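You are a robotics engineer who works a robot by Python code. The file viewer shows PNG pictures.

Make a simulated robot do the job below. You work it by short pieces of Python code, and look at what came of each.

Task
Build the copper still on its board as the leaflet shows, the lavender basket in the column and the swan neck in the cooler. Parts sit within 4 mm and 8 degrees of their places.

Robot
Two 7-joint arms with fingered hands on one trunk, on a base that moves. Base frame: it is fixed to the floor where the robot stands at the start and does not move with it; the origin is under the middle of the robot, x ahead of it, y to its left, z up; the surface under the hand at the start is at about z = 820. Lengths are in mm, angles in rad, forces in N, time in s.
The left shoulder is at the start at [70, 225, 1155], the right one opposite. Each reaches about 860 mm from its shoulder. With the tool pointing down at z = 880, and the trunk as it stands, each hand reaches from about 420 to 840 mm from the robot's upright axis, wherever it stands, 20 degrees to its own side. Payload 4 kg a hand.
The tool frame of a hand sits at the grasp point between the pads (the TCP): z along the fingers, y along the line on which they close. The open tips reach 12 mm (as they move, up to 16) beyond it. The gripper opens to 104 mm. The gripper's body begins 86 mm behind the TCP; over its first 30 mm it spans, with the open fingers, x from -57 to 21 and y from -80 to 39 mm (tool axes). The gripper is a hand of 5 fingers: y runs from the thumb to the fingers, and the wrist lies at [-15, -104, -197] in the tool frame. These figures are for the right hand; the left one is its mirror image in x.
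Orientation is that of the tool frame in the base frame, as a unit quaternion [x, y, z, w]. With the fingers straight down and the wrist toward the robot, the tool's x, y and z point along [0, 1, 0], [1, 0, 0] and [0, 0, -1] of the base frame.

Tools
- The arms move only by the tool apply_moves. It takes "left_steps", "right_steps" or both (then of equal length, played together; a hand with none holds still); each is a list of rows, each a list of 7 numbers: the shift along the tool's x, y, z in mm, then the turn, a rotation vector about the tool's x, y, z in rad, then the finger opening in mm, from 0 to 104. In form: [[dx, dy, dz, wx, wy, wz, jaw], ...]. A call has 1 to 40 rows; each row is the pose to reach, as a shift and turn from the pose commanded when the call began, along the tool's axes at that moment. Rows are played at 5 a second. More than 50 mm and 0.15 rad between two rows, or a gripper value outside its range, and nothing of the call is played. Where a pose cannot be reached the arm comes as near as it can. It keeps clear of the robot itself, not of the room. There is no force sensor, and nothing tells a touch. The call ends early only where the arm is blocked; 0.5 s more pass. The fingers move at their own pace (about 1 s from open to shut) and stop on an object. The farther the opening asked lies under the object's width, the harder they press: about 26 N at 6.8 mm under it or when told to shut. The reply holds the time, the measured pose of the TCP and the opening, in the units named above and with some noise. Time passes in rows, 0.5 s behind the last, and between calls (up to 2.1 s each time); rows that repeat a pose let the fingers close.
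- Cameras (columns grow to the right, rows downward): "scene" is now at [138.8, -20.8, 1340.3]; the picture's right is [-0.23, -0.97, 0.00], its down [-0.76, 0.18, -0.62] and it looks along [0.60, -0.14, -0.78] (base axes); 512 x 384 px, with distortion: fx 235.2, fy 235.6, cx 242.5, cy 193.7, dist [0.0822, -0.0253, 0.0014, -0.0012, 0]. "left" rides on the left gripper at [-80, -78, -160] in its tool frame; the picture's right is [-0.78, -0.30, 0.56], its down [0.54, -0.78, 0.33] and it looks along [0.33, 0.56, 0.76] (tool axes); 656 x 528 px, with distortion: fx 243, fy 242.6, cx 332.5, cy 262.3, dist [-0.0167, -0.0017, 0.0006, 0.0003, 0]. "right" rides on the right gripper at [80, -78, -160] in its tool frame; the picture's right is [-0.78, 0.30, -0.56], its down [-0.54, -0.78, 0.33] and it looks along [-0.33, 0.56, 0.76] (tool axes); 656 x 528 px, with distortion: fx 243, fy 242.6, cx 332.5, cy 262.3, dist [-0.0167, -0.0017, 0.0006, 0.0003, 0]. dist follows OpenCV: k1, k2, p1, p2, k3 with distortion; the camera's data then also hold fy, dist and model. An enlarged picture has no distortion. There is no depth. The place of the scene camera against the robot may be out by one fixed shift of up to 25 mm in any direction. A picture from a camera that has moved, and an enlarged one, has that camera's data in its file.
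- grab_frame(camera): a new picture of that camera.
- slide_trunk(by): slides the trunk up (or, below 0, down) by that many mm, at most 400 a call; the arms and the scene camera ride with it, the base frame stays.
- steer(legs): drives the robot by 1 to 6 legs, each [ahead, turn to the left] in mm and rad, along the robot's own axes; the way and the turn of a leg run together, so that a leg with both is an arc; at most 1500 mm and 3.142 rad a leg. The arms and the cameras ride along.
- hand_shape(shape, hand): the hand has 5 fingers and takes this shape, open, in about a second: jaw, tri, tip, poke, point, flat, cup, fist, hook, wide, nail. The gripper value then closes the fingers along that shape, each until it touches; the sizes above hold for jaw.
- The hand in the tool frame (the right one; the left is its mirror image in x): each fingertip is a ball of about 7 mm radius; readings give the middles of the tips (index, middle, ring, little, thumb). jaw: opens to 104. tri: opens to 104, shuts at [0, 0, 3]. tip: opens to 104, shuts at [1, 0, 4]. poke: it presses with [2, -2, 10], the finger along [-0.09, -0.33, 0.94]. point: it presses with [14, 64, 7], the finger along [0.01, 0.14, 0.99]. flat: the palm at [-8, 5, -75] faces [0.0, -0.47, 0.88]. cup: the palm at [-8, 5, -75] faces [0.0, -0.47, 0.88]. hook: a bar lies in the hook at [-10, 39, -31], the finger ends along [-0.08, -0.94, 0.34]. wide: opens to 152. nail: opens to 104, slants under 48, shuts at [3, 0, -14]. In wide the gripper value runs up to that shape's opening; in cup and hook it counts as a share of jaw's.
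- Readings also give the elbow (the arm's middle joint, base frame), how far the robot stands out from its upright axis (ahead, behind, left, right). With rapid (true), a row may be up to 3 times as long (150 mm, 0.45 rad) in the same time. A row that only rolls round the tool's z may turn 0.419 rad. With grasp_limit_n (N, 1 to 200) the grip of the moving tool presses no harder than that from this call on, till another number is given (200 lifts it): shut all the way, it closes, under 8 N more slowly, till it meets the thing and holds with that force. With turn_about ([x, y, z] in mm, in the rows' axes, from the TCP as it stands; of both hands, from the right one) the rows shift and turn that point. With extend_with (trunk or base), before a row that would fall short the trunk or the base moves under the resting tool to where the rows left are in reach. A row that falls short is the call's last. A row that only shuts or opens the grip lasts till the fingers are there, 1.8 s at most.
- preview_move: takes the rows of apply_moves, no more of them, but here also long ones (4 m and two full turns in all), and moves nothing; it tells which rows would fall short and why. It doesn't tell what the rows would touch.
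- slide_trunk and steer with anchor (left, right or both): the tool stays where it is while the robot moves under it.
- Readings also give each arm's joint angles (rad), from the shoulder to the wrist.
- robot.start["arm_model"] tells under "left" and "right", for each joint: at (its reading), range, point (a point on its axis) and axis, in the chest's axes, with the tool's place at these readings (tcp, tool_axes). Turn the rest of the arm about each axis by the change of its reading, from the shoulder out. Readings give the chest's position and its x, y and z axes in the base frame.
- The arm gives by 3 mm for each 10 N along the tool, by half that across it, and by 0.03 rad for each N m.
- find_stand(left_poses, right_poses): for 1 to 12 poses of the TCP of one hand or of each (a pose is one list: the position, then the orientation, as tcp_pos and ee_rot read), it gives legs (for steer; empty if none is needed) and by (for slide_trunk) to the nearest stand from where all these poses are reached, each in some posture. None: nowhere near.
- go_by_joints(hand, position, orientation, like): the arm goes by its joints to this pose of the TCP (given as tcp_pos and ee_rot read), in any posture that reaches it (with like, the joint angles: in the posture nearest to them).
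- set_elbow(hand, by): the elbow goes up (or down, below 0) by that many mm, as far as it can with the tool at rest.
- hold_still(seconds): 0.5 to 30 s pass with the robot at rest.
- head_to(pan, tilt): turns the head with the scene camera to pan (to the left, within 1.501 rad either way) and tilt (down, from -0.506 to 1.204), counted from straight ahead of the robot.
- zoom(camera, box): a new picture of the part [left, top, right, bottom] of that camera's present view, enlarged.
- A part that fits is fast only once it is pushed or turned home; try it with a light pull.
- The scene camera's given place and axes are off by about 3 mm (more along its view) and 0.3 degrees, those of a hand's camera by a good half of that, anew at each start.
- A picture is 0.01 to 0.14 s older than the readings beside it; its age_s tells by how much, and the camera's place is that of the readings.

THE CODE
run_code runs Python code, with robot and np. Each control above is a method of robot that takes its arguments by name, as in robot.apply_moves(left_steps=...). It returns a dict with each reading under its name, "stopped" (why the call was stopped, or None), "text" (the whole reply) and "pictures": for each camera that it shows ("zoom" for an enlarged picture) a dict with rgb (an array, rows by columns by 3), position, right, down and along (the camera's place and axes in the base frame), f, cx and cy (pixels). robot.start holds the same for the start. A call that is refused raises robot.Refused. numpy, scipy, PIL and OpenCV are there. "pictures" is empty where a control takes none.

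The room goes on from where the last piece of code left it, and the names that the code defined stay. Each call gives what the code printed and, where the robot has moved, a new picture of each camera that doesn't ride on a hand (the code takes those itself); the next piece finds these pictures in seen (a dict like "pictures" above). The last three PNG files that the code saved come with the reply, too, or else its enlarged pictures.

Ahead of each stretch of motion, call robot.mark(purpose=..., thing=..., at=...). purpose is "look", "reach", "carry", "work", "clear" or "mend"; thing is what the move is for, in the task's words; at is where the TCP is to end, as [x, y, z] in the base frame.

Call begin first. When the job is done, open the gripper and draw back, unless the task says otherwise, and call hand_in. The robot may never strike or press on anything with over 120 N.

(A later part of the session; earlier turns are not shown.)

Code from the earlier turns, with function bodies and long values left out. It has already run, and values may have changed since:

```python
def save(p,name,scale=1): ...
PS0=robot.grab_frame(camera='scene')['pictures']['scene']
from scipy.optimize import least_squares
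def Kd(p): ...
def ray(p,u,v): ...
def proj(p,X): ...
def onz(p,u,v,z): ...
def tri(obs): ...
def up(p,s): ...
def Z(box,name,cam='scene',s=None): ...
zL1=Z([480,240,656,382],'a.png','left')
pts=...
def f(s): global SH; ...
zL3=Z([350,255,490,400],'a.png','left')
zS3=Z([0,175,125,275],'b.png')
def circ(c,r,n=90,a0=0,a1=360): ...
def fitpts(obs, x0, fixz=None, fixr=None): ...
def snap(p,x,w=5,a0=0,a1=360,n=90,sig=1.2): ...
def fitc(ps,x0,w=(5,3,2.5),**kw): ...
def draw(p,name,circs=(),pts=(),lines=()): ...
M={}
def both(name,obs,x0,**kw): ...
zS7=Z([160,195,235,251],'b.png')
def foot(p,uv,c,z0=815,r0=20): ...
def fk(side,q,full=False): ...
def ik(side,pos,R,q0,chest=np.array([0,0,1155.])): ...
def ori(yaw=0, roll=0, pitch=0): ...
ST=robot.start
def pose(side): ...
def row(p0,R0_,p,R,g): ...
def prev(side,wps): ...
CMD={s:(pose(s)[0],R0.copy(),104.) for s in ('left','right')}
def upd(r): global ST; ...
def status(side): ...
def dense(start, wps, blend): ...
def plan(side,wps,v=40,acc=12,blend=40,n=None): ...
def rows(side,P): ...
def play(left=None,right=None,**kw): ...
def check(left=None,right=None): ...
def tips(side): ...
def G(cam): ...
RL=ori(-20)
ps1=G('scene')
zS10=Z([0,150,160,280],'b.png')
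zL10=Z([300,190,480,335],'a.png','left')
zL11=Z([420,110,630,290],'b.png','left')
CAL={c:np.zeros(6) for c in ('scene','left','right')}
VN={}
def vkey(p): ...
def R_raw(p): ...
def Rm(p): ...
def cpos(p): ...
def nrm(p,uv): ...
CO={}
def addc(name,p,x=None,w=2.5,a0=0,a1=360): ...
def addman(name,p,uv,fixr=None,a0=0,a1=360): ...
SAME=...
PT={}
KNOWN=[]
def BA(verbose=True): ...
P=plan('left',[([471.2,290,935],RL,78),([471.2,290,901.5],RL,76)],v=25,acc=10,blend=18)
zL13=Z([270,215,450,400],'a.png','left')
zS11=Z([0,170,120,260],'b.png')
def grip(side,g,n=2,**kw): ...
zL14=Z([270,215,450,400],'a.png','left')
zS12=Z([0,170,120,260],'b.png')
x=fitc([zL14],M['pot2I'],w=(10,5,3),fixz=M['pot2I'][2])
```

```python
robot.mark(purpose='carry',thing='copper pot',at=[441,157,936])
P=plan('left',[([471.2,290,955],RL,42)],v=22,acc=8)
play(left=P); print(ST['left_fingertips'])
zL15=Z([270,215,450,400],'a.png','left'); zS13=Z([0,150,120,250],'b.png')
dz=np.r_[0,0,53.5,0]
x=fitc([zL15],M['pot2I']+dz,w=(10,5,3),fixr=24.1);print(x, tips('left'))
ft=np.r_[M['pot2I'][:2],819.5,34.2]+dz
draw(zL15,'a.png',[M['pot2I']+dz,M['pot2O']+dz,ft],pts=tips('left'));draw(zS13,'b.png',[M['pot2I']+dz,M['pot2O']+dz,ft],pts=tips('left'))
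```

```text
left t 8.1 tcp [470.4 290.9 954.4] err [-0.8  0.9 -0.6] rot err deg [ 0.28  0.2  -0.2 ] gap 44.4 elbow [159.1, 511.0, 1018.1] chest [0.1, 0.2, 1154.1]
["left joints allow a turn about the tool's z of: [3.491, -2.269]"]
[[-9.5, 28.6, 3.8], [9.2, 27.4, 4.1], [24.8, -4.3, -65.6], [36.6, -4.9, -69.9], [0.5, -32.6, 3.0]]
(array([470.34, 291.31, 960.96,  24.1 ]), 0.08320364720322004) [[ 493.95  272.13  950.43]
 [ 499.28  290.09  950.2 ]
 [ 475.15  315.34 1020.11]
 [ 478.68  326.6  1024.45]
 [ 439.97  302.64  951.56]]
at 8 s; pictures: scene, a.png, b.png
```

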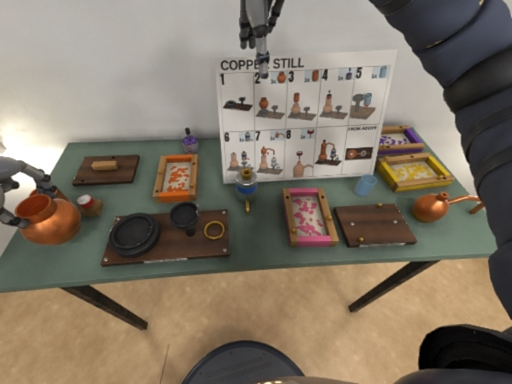

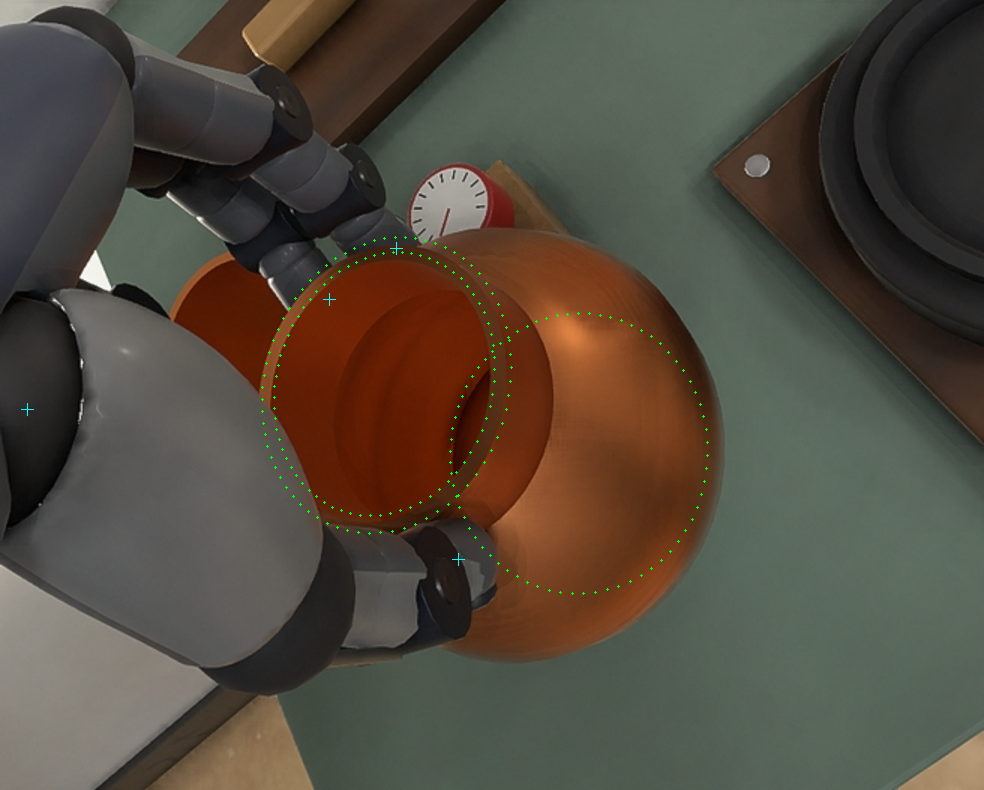

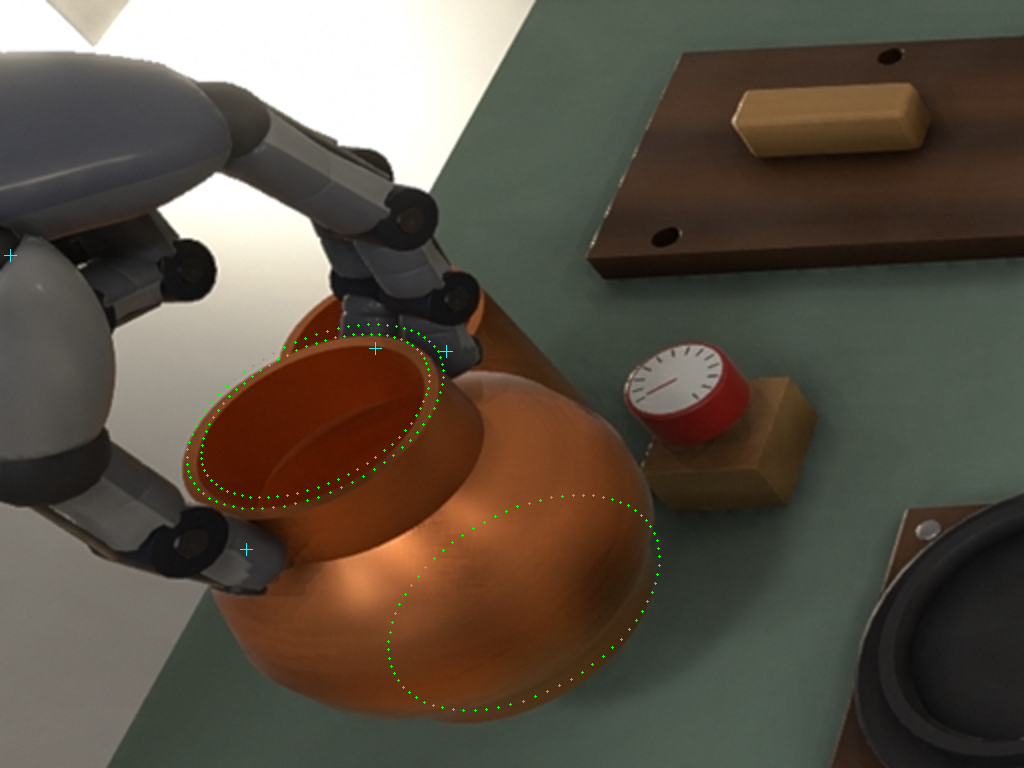

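```python
P=plan('left',[([445,165,957],RL,42),([442.5,156.5,950],RL,42)],v=35,acc=9,blend=15)
play(left=P); print(ST['left_fingertips'])
zL16=Z([270,215,480,420],'a.png','left'); zS14=Z([80,165,190,275],'b.png')
zR14=Z([0,200,160,400],'c.png','right')
```

```text
left t 10.2 tcp [442.6 156.7 951.2] err [0.1 0.2 1.2] rot err deg [ 0.19  0.13 -0.11] gap 44.7 elbow [244.9, 439.2, 971.2] chest [0.0, 0.2, 1154.1]
["left joints allow a turn about the tool's z of: [4.014, -1.92]"]
[[-9.5, 28.6, 3.8], [9.2, 27.4, 4.1], [24.8, -4.3, -65.6], [36.6, -4.9, -69.9], [-0.8, -34.2, 3.2]]
at 10 s; pictures: scene, a.png, b.png, c.png
```

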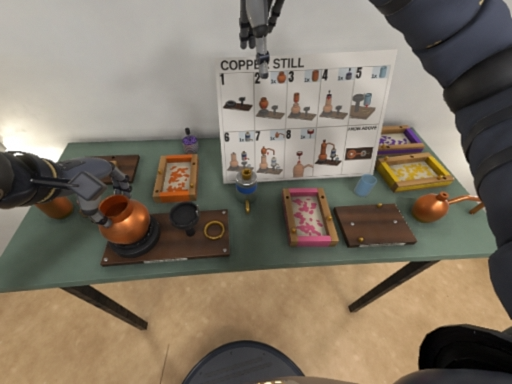

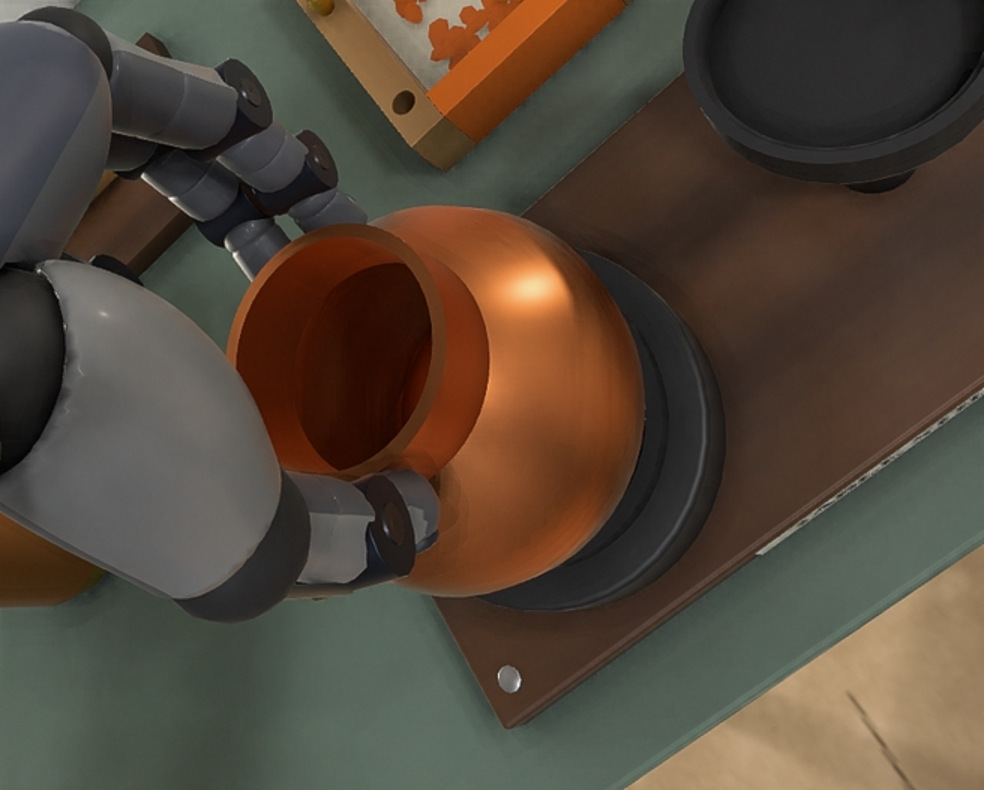

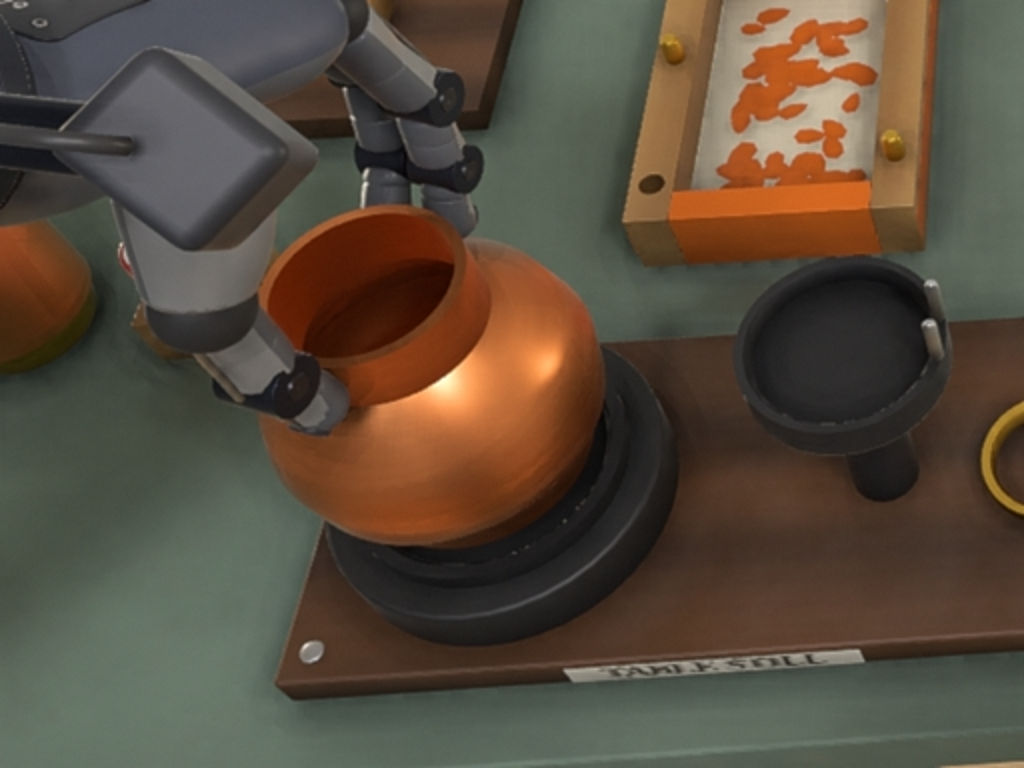

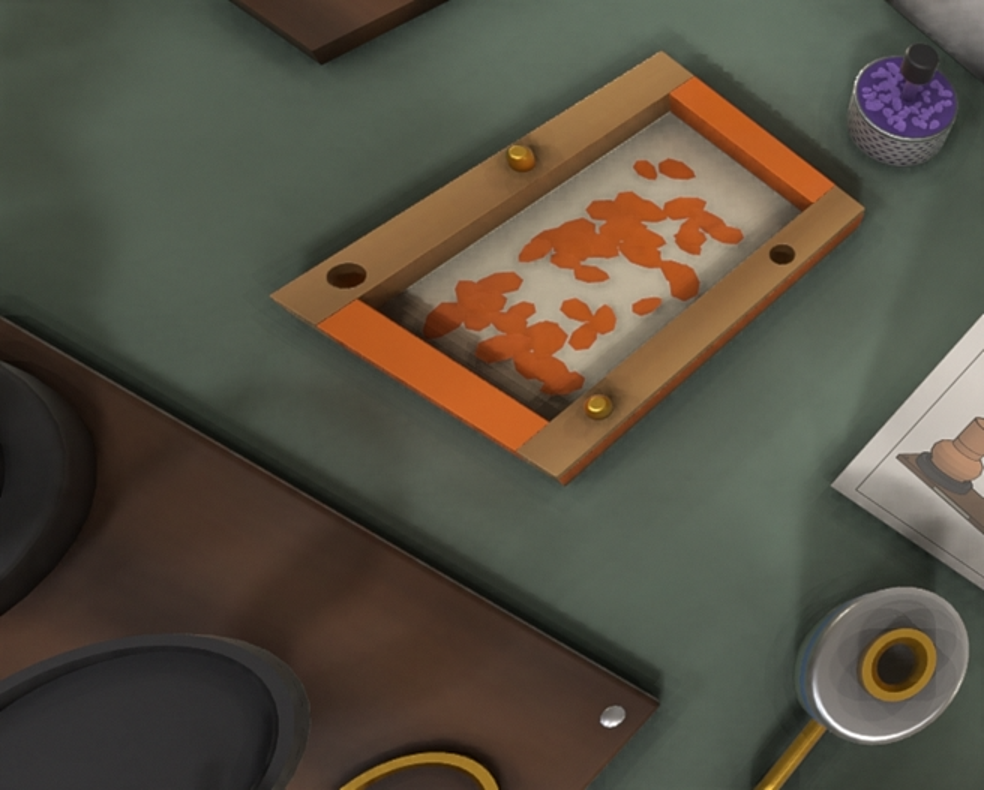

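```python
pts['sNL']+=[(zL16,509,679),(zS14,311.5,651.5),(zS10,645.5,642.5)]
pts['holeN']+=[(zL16,403,102),(zS14,651.5,183.5),(zR14,346,275),(zS10,934,244.5)]
pts['holeF']+=[(zR14,782,254)]
pts['sFR']+=[(zR14,613,716)]
pts['sFL']+=[(zS10,713.5,408),(zL15,757.5,165.5),(zL13,698,88.5)]
pts['foot']+=[(zL16,447,170)]
pts['pinF']+=[(zS14,930.5,286)];pts['pinN']+=[(zS14,929,325.5)]
addc('cupI',zS7,w=5); addc('cupI',zL16,w=6,a0=30,a1=300)
BA(False)
for k in ('sNL','sFL','holeN'): print(k,PT[k],np.round(tri(pts[k])[1],2))
x,e=fitc([(zL16,-150,90),(zS14,-200,110)],[441.5,157.5,957,24.1],w=(8,4,3)); print('rim',x,e)
xf,e=fitpts([(zS14,[(430,547),(465,548),(500,538),(540,515),(570,485),(590,450)])],[441,157,869,34.2],fixz=x[2]-87.5,fixr=34.2); print('foot',xf,e)
draw(zL16,'a.png',[x,M['seatI'],M['seatO'],M['cupI']]);draw(zS14,'b.png',[x,xf,M['seatI'],M['seatO'],M['cupI']])
```

```text
cost 91.83778078724272
scene [ -5.29   4.15 -16.78] [0.1  0.04 0.04] sd [1.22 1.19 1.46]
left [-0.72 -0.02 -2.27] [ 0.06 -0.37  0.11] sd [0.88 0.88 1.24]
right [-2.84 -0.13 -1.68] [-0.02  0.2   0.14] sd [1.01 0.97 1.29]
potO [457.32 346.28 909.67  26.92] sd [0.91 0.83 1.43]
potI [457.36 346.32 909.71  23.87] sd [0.91 0.83 1.43]
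colO [562.56 336.11 896.4   26.84] sd [0.98 0.89 1.47]
colI [562.58 336.15 896.42  23.77] sd [0.99 0.89 1.47]
seatI [442.23 157.48 863.6   37.6 ] sd [0.91 0.86 1.42]
seatO [442.41 157.69 863.45  41.88] sd [0.9  0.85 1.41]
cupI [423.84  38.51 913.1   26.66] sd [0.93 0.88 1.45]
ringO [414.71 -14.74 841.71  22.99] sd [0.98 0.95 1.48]
ringI [414.65 -14.71 841.69  20.11] sd [0.98 0.95 1.48]
inletO [ 505.7  -113.4   918.01   11.48] sd [1.02 1.02 1.44]
inletI [ 505.66 -113.07  918.23    8.68] sd [1.02 1.05 1.46]
glassO [ 451.57 -417.27  873.69   17.8 ] sd [1.27 1.71 1.61]
pot2O [471.   289.5  909.7   26.99] sd [0.95 0.83 1.44]
pot2I [470.93 289.55 909.8   23.96] sd [0.95 0.83 1.44]
sNL [401.26 216.67 837.08] [0.11 0.29 0.13 0.45 0.1  0.44]
sFL [499.76 201.1  837.22] [0.13 0.27 0.16 0.73 0.13 0.37]
holeN [553.62 109.96 850.8 ] [0.3  0.16 0.19 0.06 0.27 0.26 0.07 0.44]
rim [443.18 158.4  955.39  24.  ] 0.10739289215683279
foot [442.38 158.35 867.89  34.2 ] 0.12851965317501168
at 10 s; pictures: a.png, b.png
```

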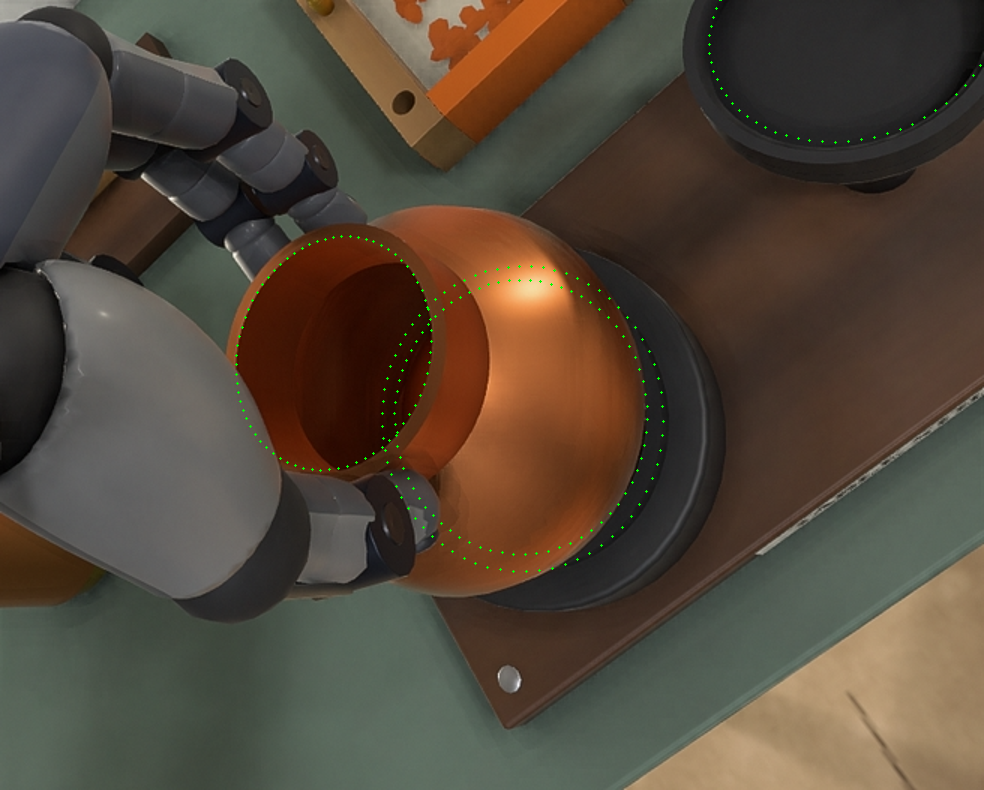

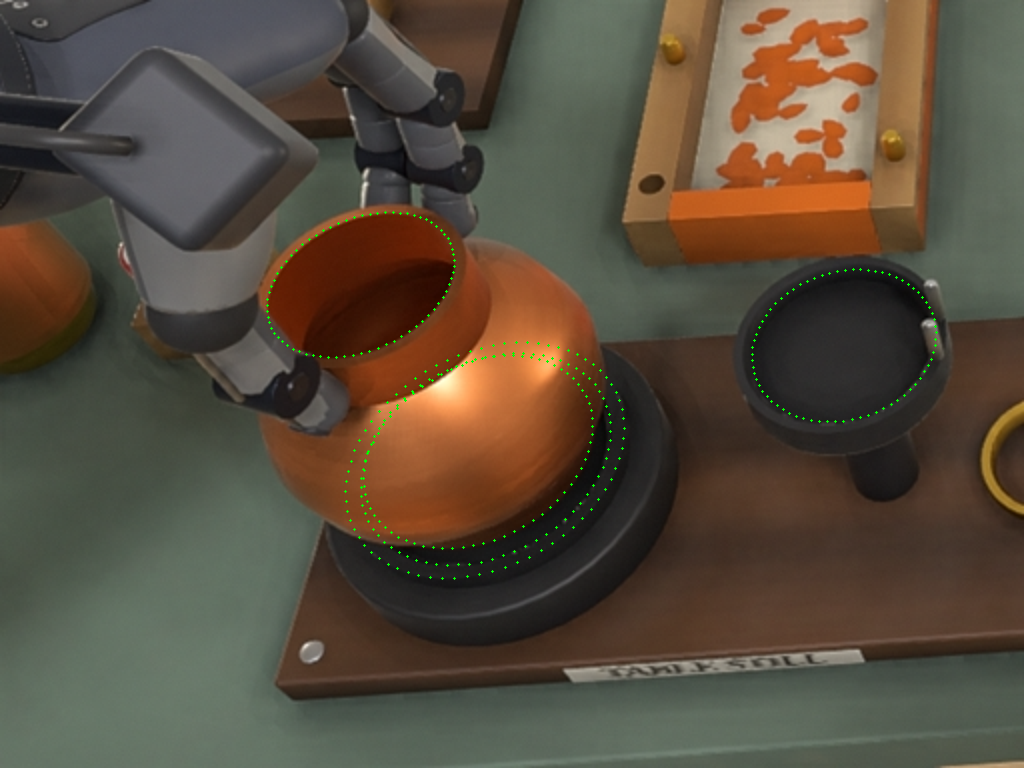

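```python
P=plan('left',[([442.3,156.1,934],RL,42)],v=7,acc=4)
play(left=P); print(ST['left_fingertips'])
zL17=Z([270,215,480,420],'a.png','left'); zS15=Z([80,165,190,275],'b.png')
x,e=fitc([(zL17,-150,90),(zS15,-200,110)],[442.5,157.5,943,24.1],w=(8,4,3)); print('rim',x,e)
print(fitc([(zS15,-200,110)],x,fixz=M['pot2I'][2]+34.5),fitc([(zL17,-150,90)],x,fixz=M['pot2I'][2]+34.5))
```

```text
left t 11.7 tcp [442.4 156.5 936.3] err [0.1 0.4 2.3] rot err deg [ 0.16 -0.03 -0.11] gap 44.6 elbow [235.7, 443.3, 967.0] chest [0.0, 0.1, 1154.2]
["left joints allow a turn about the tool's z of: [4.014, -1.745]"]
[[-9.5, 28.6, 3.8], [7.8, 28.1, 4.4], [24.8, -4.3, -65.6], [36.6, -4.9, -69.9], [-0.5, -33.0, 2.4]]
rim [445.32 158.71 938.3   24.44] 0.23724674394363277
(array([440.05, 156.15, 944.3 ,  23.78]), 0.05814281109714514) (array([441.51, 157.03, 944.3 ,  23.78]), 0.05275633891913678)
at 12 s; pictures: scene, a.png, b.png
```

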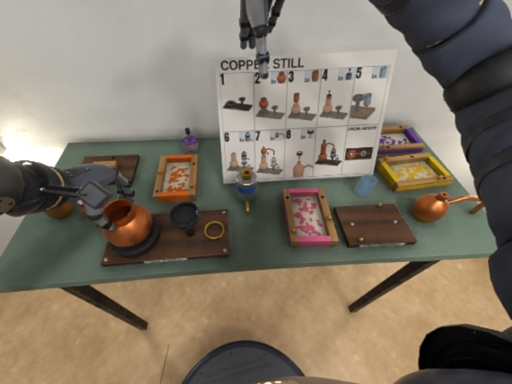

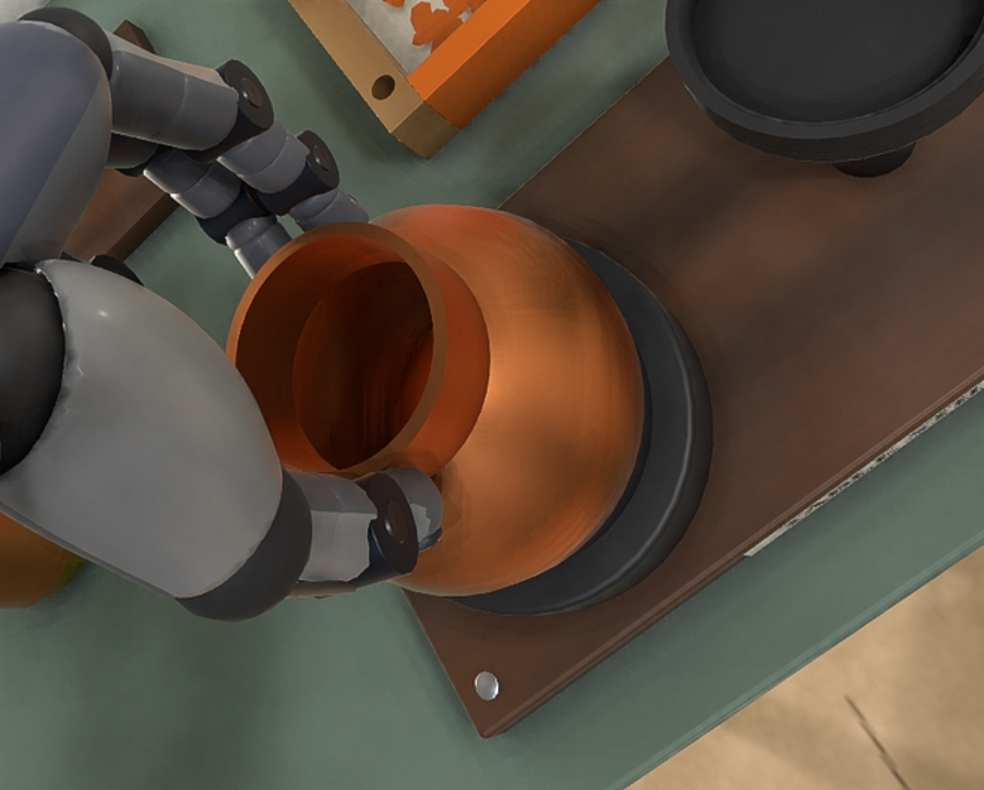

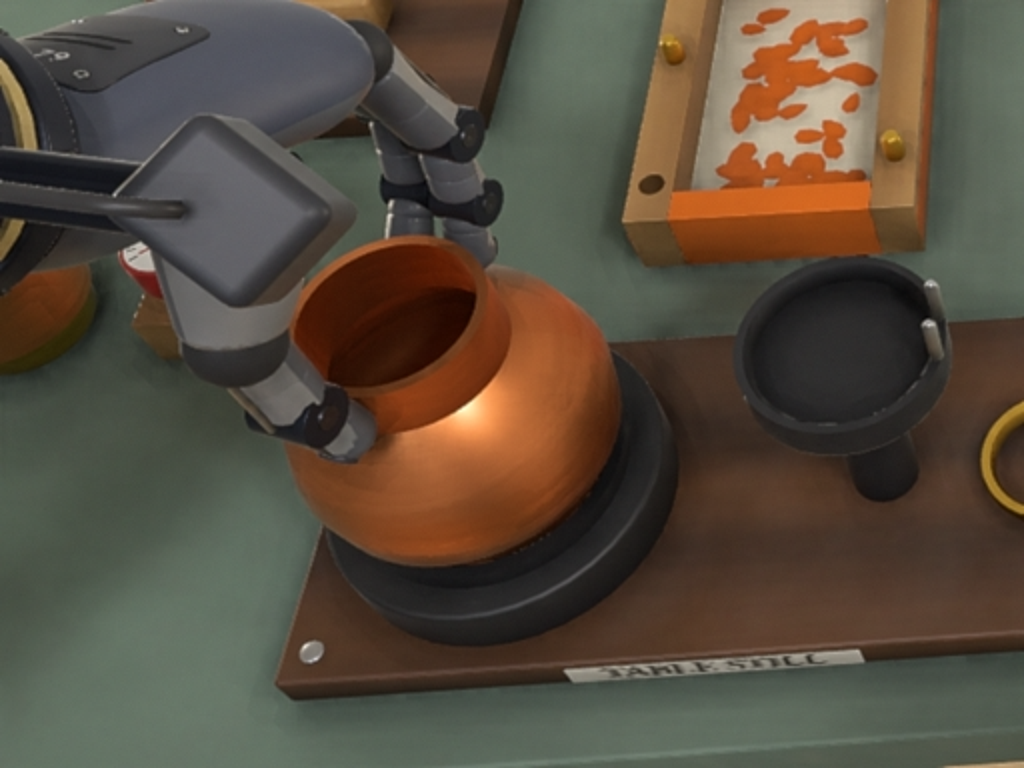

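```python
p0=CMD['left'][0]
robot.mark(purpose='clear',thing='copper pot',at=[442,156,985])
play(left=[(p0-[0,0,1.5],RL,42),(p0-[0,0,1.5],RL,60),(p0-[0,0,1.5],RL,76)])
robot.mark(purpose='reach',thing='column',at=[563,336,880])
P=plan('left',[([442.3,156.1,990],RL,78),([563,336,985],RL,78),([563,336,925],RL,78)],v=42,acc=14,blend=[28,45])
print(len(P)); play(left=P)
pl=G('left'); save(pl,'a.png',1.5)
zL18=Z([300,250,450,390],'b.png','left'); zS16=Z([0,150,200,280],'c.png')
```

```text
left t 13.5 tcp [442.6 156.3 932.5] err [0.3 0.2 0. ] rot err deg [ 0.28  0.2  -0.2 ] gap 79.9 elbow [233.6, 440.9, 964.4] chest [-0.2, -0.0, 1154.1]
["left joints allow a turn about the tool's z of: [4.014, -1.745]"]
11
left t 16.2 tcp [564.4 335.9 925.2] err [ 1.4 -0.1  0.2] rot err deg [ 0.16 -0.03  0.21] gap 75.8 elbow [201.1, 490.0, 1011.0] chest [0.7, -0.8, 1156.8]
["left joints allow a turn about the tool's z of: [2.967, -3.142]"]
at 16 s; pictures: scene, a.png, b.png, c.png
```

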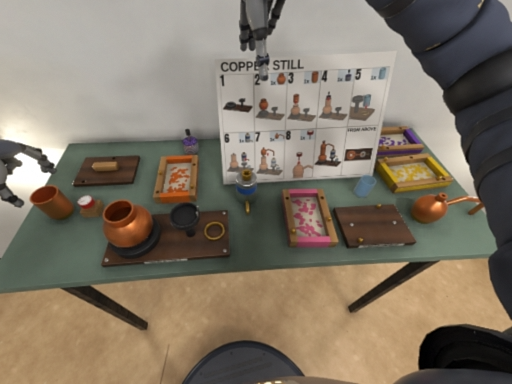

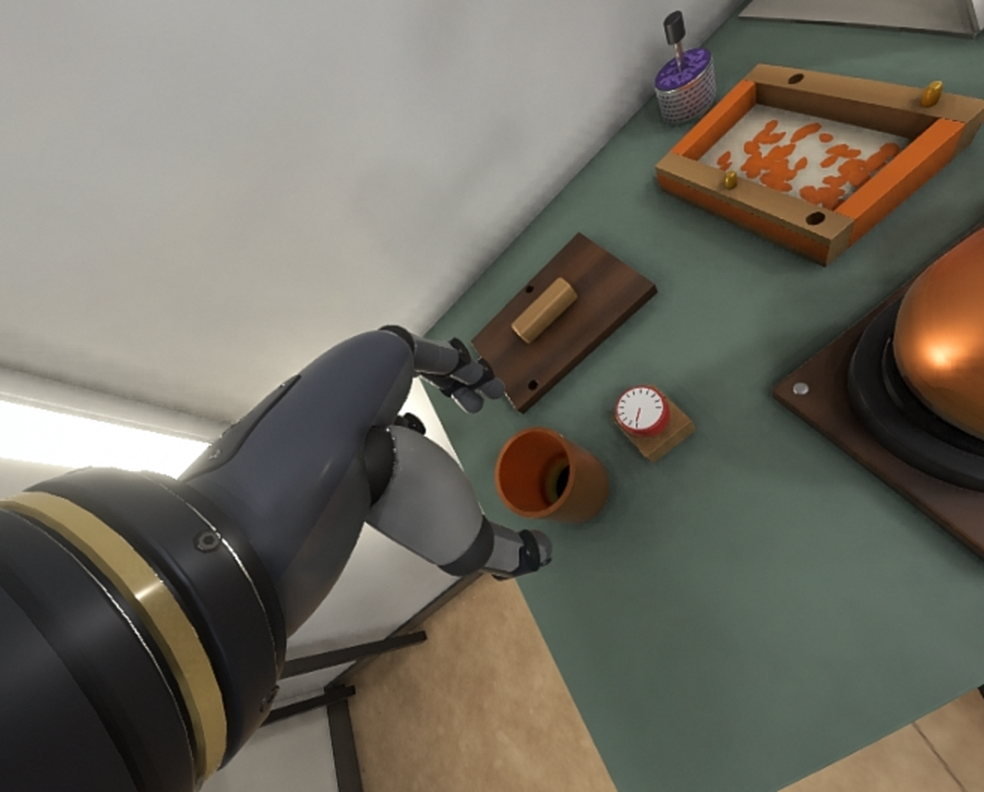

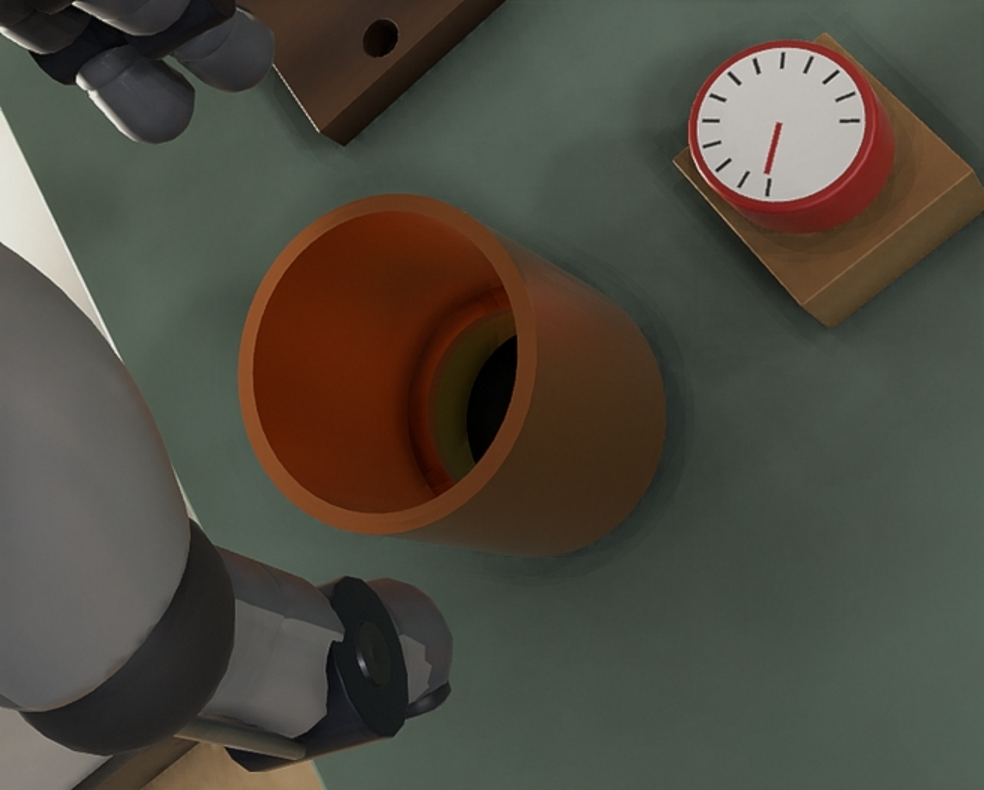

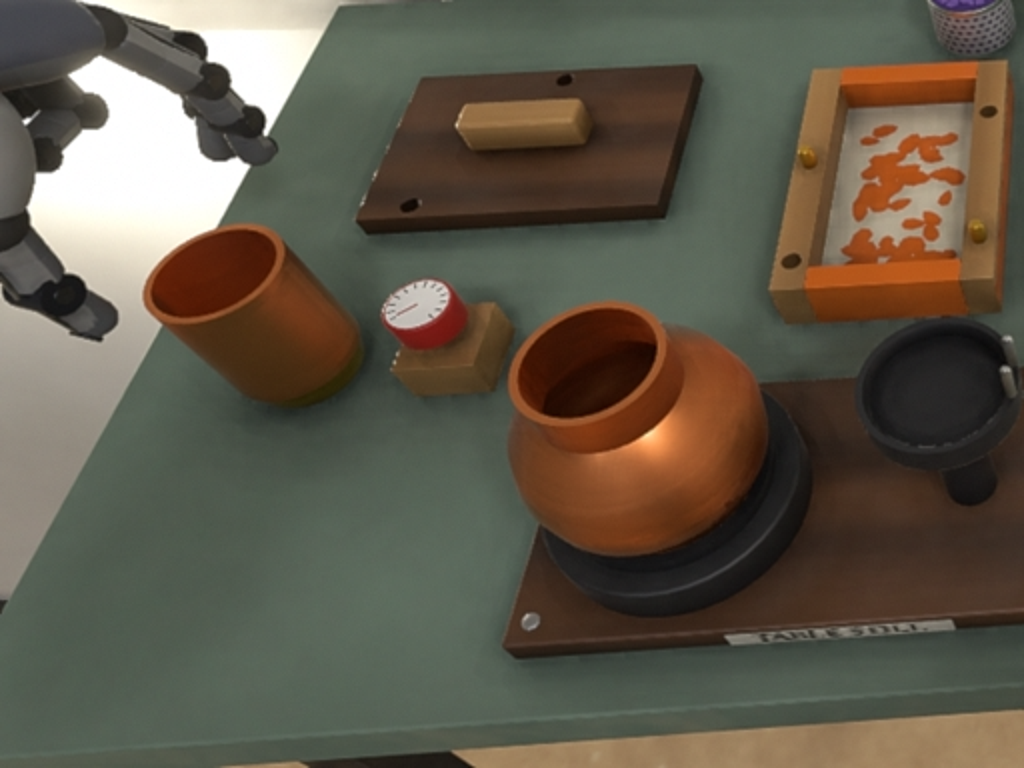

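```python
zS17=Z([90,185,170,260],'a.png'); zL19=Z([420,20,656,290],'b.png','left')
print(addman('colO',zL18,[(238,375),(395,194),(537,335),(380,535)]),addman('colI',zL18,[(253,375),(395,211),(517,335),(380,513)]))
addc('colI',zS16,w=4);addc('colO',zS16,w=4)
pts['lidhole']=[(zL10,134.5,151.5),(zS10,513,183.5),(zS3,648,47.5),(zL18,380.5,37.5),(zS16,410,204.5)]
pts['blk']=[(zS3,621,286),(zL3,562,213),(zL18,805,306)]
pts['blk2']+=[(zL18,973,172)]
pts['sNL']+=[(zS16,530,621.5),(zL17,486,685.5)];pts['holeN']+=[(zS16,791,260.5),(zL17,383.5,87)]
pts['dial']=[(zL18,779.5,123),(zL10,375.5,144.5),(zL3,578.5,114),(zS3,659,190.5),(zS12,692,252.5)]
import inspect
def BA(verbose=False,vn=np.r_[.5,.5,.5,.0009,.0009,.0009]):
    cams=['scene','left','right']; pk=list(pts); ck=list(CO)
    O=[(i,p,nrm(p,[(u,v)])[0]) for i,k in enumerate(pk) for p,u,v in pts[k]]
    C=[(i,p,nrm(p,uv)) for i,k in enumerate(ck) for p,uv in CO[k] if len(uv)>3]
    Kn=[(p,nrm(p,[(u,v)])[0],X,s) for p,u,v,X,s in KNOWN]
    views={}
    for p in [o[1] for o in O+C]+[o[0] for o in Kn]: R_raw(p); views[p['_k']]=p
    vk=list(views)
    x0=np.r_[np.concatenate([CAL[c] for c in cams]),np.concatenate([VN.get(k,np.zeros(6)) for k in vk]),np.concatenate([tri(pts[k])[0] for k in pk]),np.concatenate([M[k] for k in ck])]
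    nv=18+6*len(vk); npt=nv+3*len(pk); cache={}
    def g(x):
        for i,c in enumerate(cams): CAL[c]=x[6*i:6*i+6].copy()
        PR={}
        for i,k in enumerate(vk):
            VN[k]=x[18+6*i:24+6*i].copy(); key=(k,VN[k].tobytes(),CAL[k[0]].tobytes())
            if key not in cache: cache[key]=(cpos(views[k]),Rm(views[k]))
            PR[k]=cache[key]
        X=x[nv:npt].reshape(-1,3);Cc=x[npt:].reshape(-1,4)
        r=[CAL['scene'][:3]/15,CAL['scene'][3:]/.004]+[CAL[c]/np.r_[1.3,1.3,2,.003,.003,.003] for c in cams[1:]]
        r+=[VN[k]/vn for k in vk]
        V=np.array([PR[p['_k']][1]@(X[i]-PR[p['_k']][0]) for i,p,d in O]); V/=np.linalg.norm(V,axis=1)[:,None]
        e=np.cross(V,np.array([o[2] for o in O]))/.0006; r.append((e/np.sqrt(1+np.linalg.norm(e,axis=1)/3)[:,None]).ravel())
        for p,d,Xk,s in Kn:
            c,R=PR[p['_k']]; r.append(np.cross(R@(Xk-c),d)/s)
        for i,p,d in C:
            c,R=PR[p['_k']]; D=d@R; q=Cc[i]; P=c+D*((q[2]-c[2])/D[:,2])[:,None]
            e=(np.hypot(P[:,0]-q[0],P[:,1]-q[1])-q[3])/(0.0007*np.linalg.norm(q[:3]-c)); r.append(e/np.sqrt(1+np.abs(e))*np.sqrt(6/len(e)))
        zz={**{k:X[i,2] for i,k in enumerate(pk)},**{k:Cc[i,2] for i,k in enumerate(ck)}}
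        r.append([(zz[a]-zz[b])/.3 for a,b in SAME]); r.append([(zz['foot']-820)/2])
        return np.concatenate(r)
    s=least_squares(g,x0,x_scale='jac',max_nfev=15); g(s.x)
    cov=np.sqrt(np.diag(np.linalg.pinv(s.jac.T@s.jac)))
    for i,k in enumerate(pk): PT[k]=s.x[nv+3*i:nv+3*i+3]
    for i,k in enumerate(ck): M[k]=s.x[npt+4*i:npt+4*i+4]
    print('cost',s.cost,'table',PT['foot'][2])
    for i,c in enumerate(cams): print(c,CAL[c][:3],np.degrees(CAL[c][3:]),'sd',cov[6*i:6*i+3])
    for k in pk:
        e=tri(pts[k])[1]
        if verbose or max(e)>.8: print(k,PT[k],np.round(e,2))
    for i,k in enumerate(ck): print(k,M[k],end='; ')
    print()
BA()
print(PT['dial'],PT['knob'],PT['sFL'])
for k,v in VN.items(): print(k[:4],v[:3],np.degrees(v[3:]))
```

```text
(array([563.77, 335.64, 896.4 ,  26.73]), 0.02826710665894261) (array([563.78, 335.63, 896.42,  23.71]), 0.03205150005871893)
cost 88.83354511557131 table 821.149560215367
scene [ -5.01   3.16 -17.13] [ 0.1  -0.02  0.  ] sd [1.37 1.28 1.43]
left [ 0.17 -0.52 -1.39] [-0.   -0.35  0.1 ] sd [0.91 0.96 1.17]
right [-1.67  0.12 -0.36] [0.   0.14 0.11] sd [1.06 1.02 1.24]
potO [458.61 345.59 908.14  26.98]; potI [458.64 345.63 908.18  23.93]; colO [564.2  335.31 894.73  26.87]; colI [564.18 335.32 894.79  23.83]; seatI [443.36 156.41 861.85  37.7 ]; seatO [443.54 156.62 861.7   41.99]; cupI [424.72  37.09 911.66  26.72]; ringO [415.6  -16.27 839.9   23.05]; ringI [415.54 -16.24 839.88  20.17]; inletO [ 506.7  -115.24  916.51   11.51]; inletI [ 506.67 -114.93  916.73    8.7 ]; glassO [ 452.12 -420.05  872.06   17.86]; pot2O [472.3  288.74 908.15  27.05]; pot2I [472.22 288.79 908.25  24.02]; 
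[551.78 265.88 866.88] [727.09   8.18 897.95] [501.02 200.1  835.35]
('left', np.float64(411.0), np.float64(258.8), np.float64(1245.2)) [-0.22 -0.42  0.17] [-0.02 -0.03 -0.01]
('right', np.float64(494.1), np.float64(-62.9), np.float64(1299.5)) [-0.04  0.16 -0.14] [-0.01  0.01  0.01]
('scene', np.float64(138.8), np.float64(-20.8), np.float64(1340.3)) [-0.07 -0.02  0.06] [ 0.01 -0.   -0.02]
('left', np.float64(360.4), np.float64(301.6), np.float64(1095.1)) [1.12 0.35 0.02] [ 0.    0.04 -0.03]
('scene', np.float64(138.8), np.float64(-20.8), np.float64(1338.8)) [-0.21  0.07 -0.16] [-0.    0.    0.04]
('left', np.float64(342.9), np.float64(108.8), np.float64(1110.9)) [ 0.15 -0.55 -0.14] [-0.03 -0.04  0.02]
('scene', np.float64(139.0), np.float64(-20.6), np.float64(1338.8)) [ 0.08 -0.02  0.1 ] [-0.    0.01  0.  ]
('right', np.float64(494.4), np.float64(-62.6), np.float64(1299.3)) [-0.06  0.03  0.01] [ 0.01  0.   -0.01]
('left', np.float64(371.4), np.float64(241.7), np.float64(1115.2)) [0.15 0.1  0.06] [-0.    0.01  0.  ]
('left', np.float64(371.9), np.float64(241.3), np.float64(1061.1)) [-0.23  0.43 -0.21] [ 0.03  0.   -0.01]
('scene', np.float64(138.9), np.float64(-20.8), np.float64(1342.1)) [ 0.07  0.05 -0.09] [ 0.01 -0.   -0.  ]
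('left', np.float64(342.9), np.float64(108.6), np.float64(1096.2)) [-0.32 -0.39 -0.04] [-0.   -0.02  0.02]
('left', np.float64(463.9), np.float64(286.8), np.float64(1085.2)) [-0.54  0.29  0.21] [ 0.03 -0.    0.02]
('scene', np.float64(139.0), np.float64(-20.8), np.float64(1338.8)) [ 0.13 -0.07  0.07] [-0.02 -0.01 -0.01]
at 16 s; pictures: a.png, b.png
```

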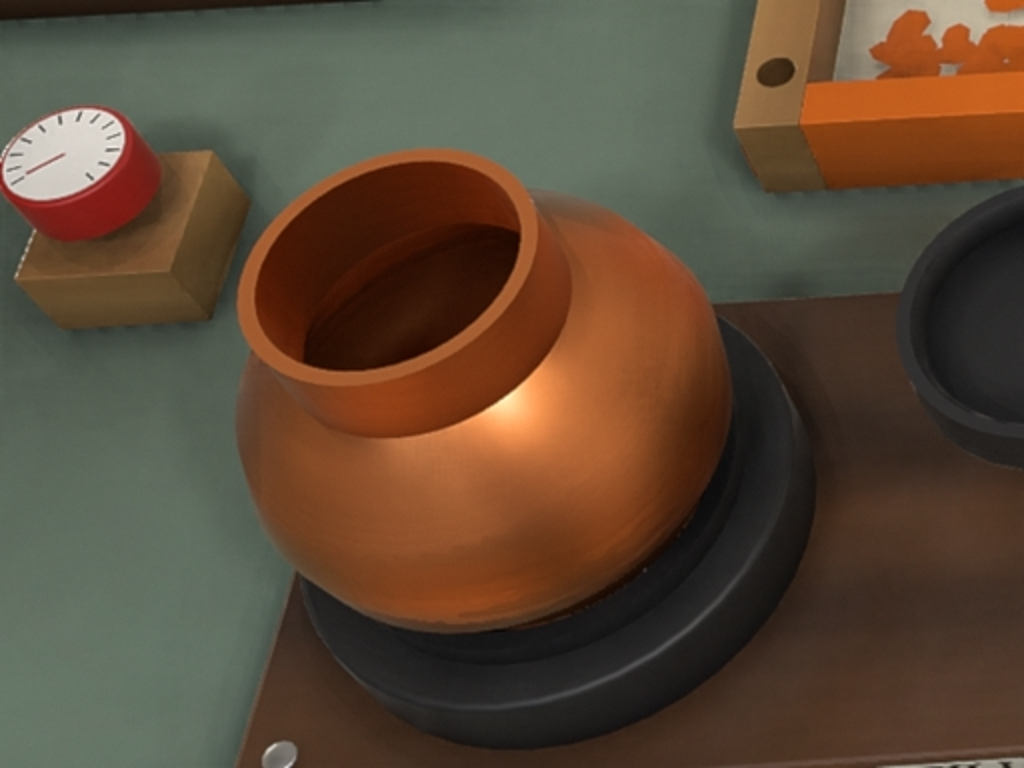

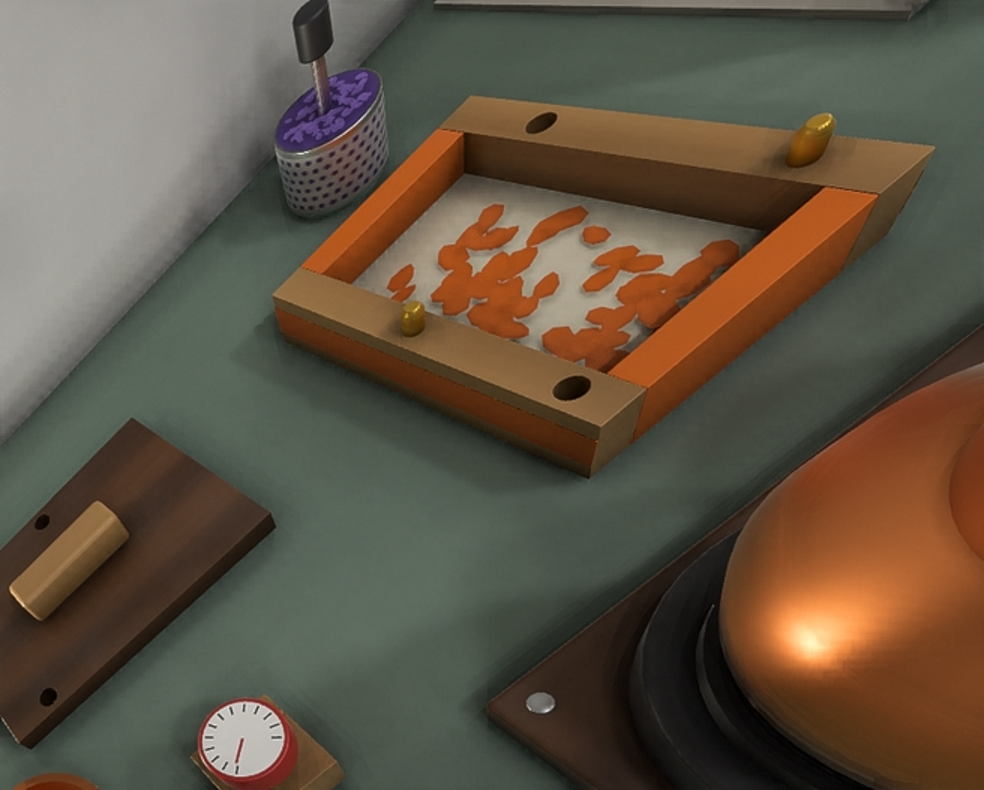

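```python
pts['holeN']+=[(zL19,571.5,388),(zS17,775.5,72)];pts['holeF']+=[(zL19,541,122.5)];pts['sFL']+=[(zL19,540.5,702.5)];pts['foot']+=[(zL19,589,477)];pts['cFR']+=[(zL19,470,96)];pts['cFL']+=[(zL19,272,295)];pts['cNR']+=[(zL19,935,146.5)]
for zz in (940,942,944): print(fitc([zS17],[443,156,zz,24],w=(12,5,3),fixz=zz),fitc([zS17],[443,156,zz,27],w=(8,5,3),fixz=zz))
P=plan('left',[([564.2,335.3,880],RL,76)],v=20,acc=10)
play(left=P)
grip('left',43,n=1); print(ST['left_fingertips'])
zL20=Z([270,215,450,400],'a.png','left'); zS18=Z([0,150,120,250],'b.png')
x=fitc([(zL20,-150,60)],M['colI'],w=(10,5,3),fixz=M['colI'][2]);print(x, tips('left'))
draw(zL20,'a.png',[M['colI'],M['colO']],pts=tips('left'));draw(zS18,'b.png',[M['colI'],M['colO']],pts=tips('left'))
```

```text
(array([443.51, 156.25, 940.  ,  24.01]), 0.04643018505349872) (array([443.5 , 156.24, 940.  ,  27.16]), 0.05294415634018712)
(array([441.9 , 155.35, 942.  ,  23.88]), 0.0474600373334404) (array([441.89, 155.34, 942.  ,  27.02]), 0.052129748707020696)
(array([440.3 , 154.44, 944.  ,  23.76]), 0.047550416044858324) (array([442.75, 156.07, 944.  ,  26.49]), 0.17576246202118995)
left t 17.7 tcp [563.  336.3 879.1] err [-1.2  1.  -0.9] rot err deg [ 0.07 -0.09  0.3 ] gap 75.7 elbow [186.6, 491.7, 998.2] chest [0.6, -0.8, 1156.8]
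["left joints allow a turn about the tool's z of: [2.967, -1.396]"]
left t 18.8 tcp [563.  336.2 878.8] err [-1.2  0.9 -1.2] rot err deg [ 0.07 -0.09  0.21] gap 46.1 elbow [186.6, 491.7, 998.2] chest [0.8, -0.7, 1156.8]
["left joints allow a turn about the tool's z of: [2.967, -1.396]"]
[[-8.6, 30.2, 4.7], [8.4, 29.0, 3.3], [25.1, -7.5, -56.8], [36.7, -8.2, -62.5], [0.4, -31.2, 3.0]]
(array([565.4 , 335.51, 894.79,  23.92]), 0.036464055840781384) [[588.51 317.89 874.12]
 [593.14 334.29 875.55]
 [564.35 362.29 935.63]
 [567.61 373.44 941.35]
 [533.78 347.14 875.76]]
at 19 s; pictures: scene, a.png, b.png
```

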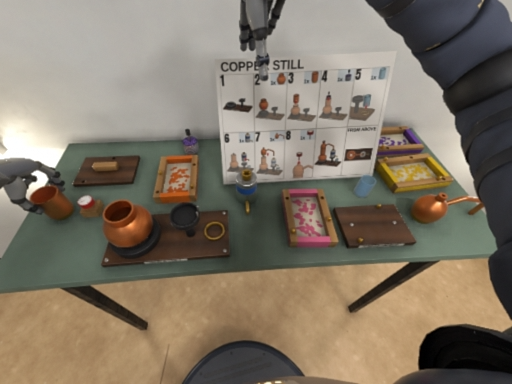

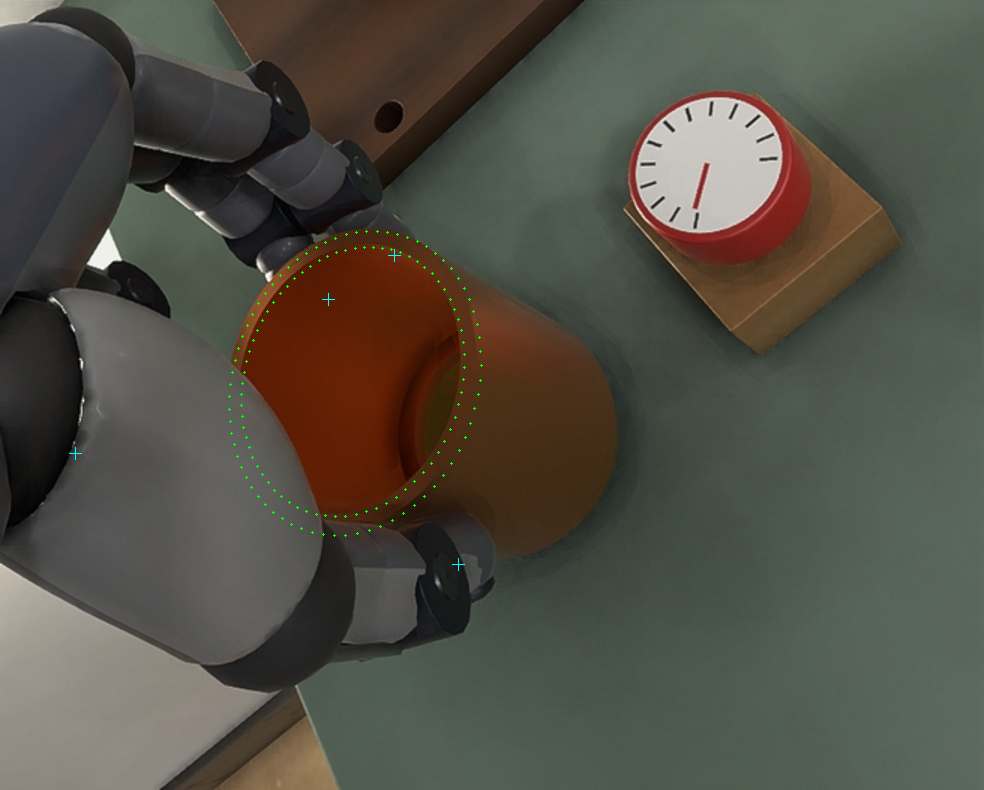

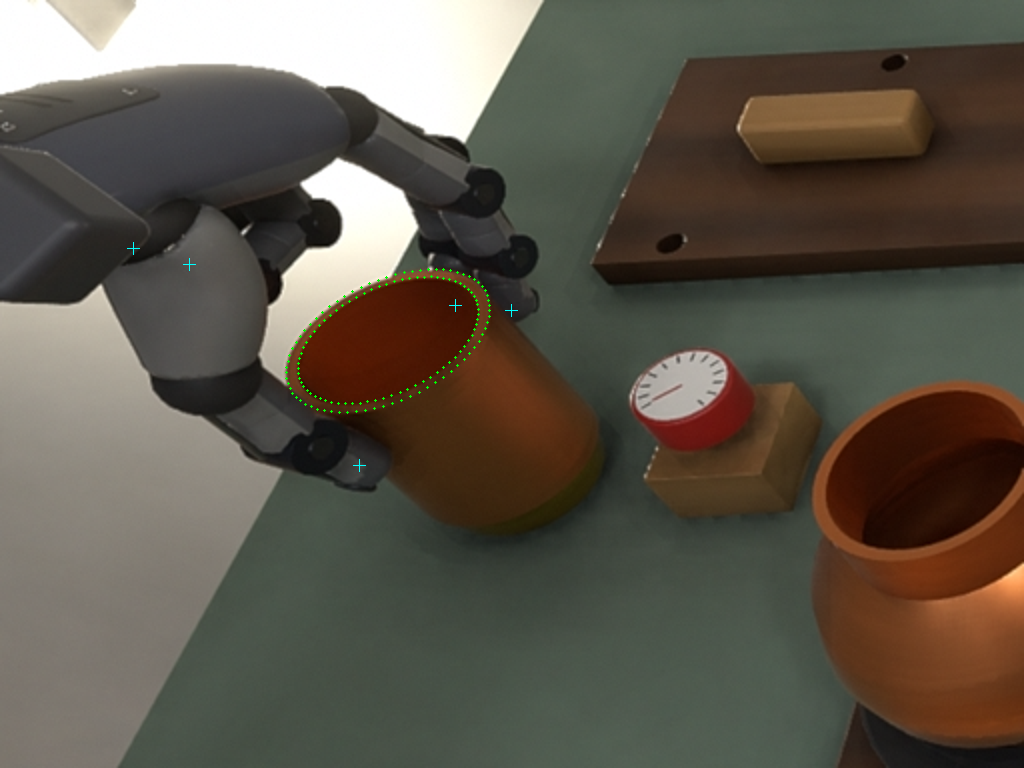

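```python
robot.mark(purpose='carry',thing='column',at=[442,156,987])
P=plan('left',[([564.2,335.3,1018],RL,43),([442,156,1018],RL,43),([442,156,1006],RL,43)],v=40,acc=11,blend=[70,12])
print(len(P)); play(left=P); print(ST['left_fingertips'])
zL21=Z([290,250,450,390],'a.png','left'); zS19=Z([70,150,170,250],'b.png');zR19=Z([0,130,160,330],'c.png','right')
```

```text
13
left t 21.9 tcp [ 443.2  156.4 1005.3] err [ 1.2  0.4 -0.7] rot err deg [ 0.07 -0.09  0.21] gap 45.9 elbow [275.3, 451.8, 1023.0] chest [0.0, 0.2, 1156.8]
["left joints allow a turn about the tool's z of: [3.84, -2.443]"]
[[-7.9, 28.8, 4.2], [8.2, 28.6, 4.2], [24.3, -4.7, -65.6], [37.2, -6.1, -70.2], [-0.3, -34.1, 3.2]]
at 22 s; pictures: scene, a.png, b.png, c.png
```

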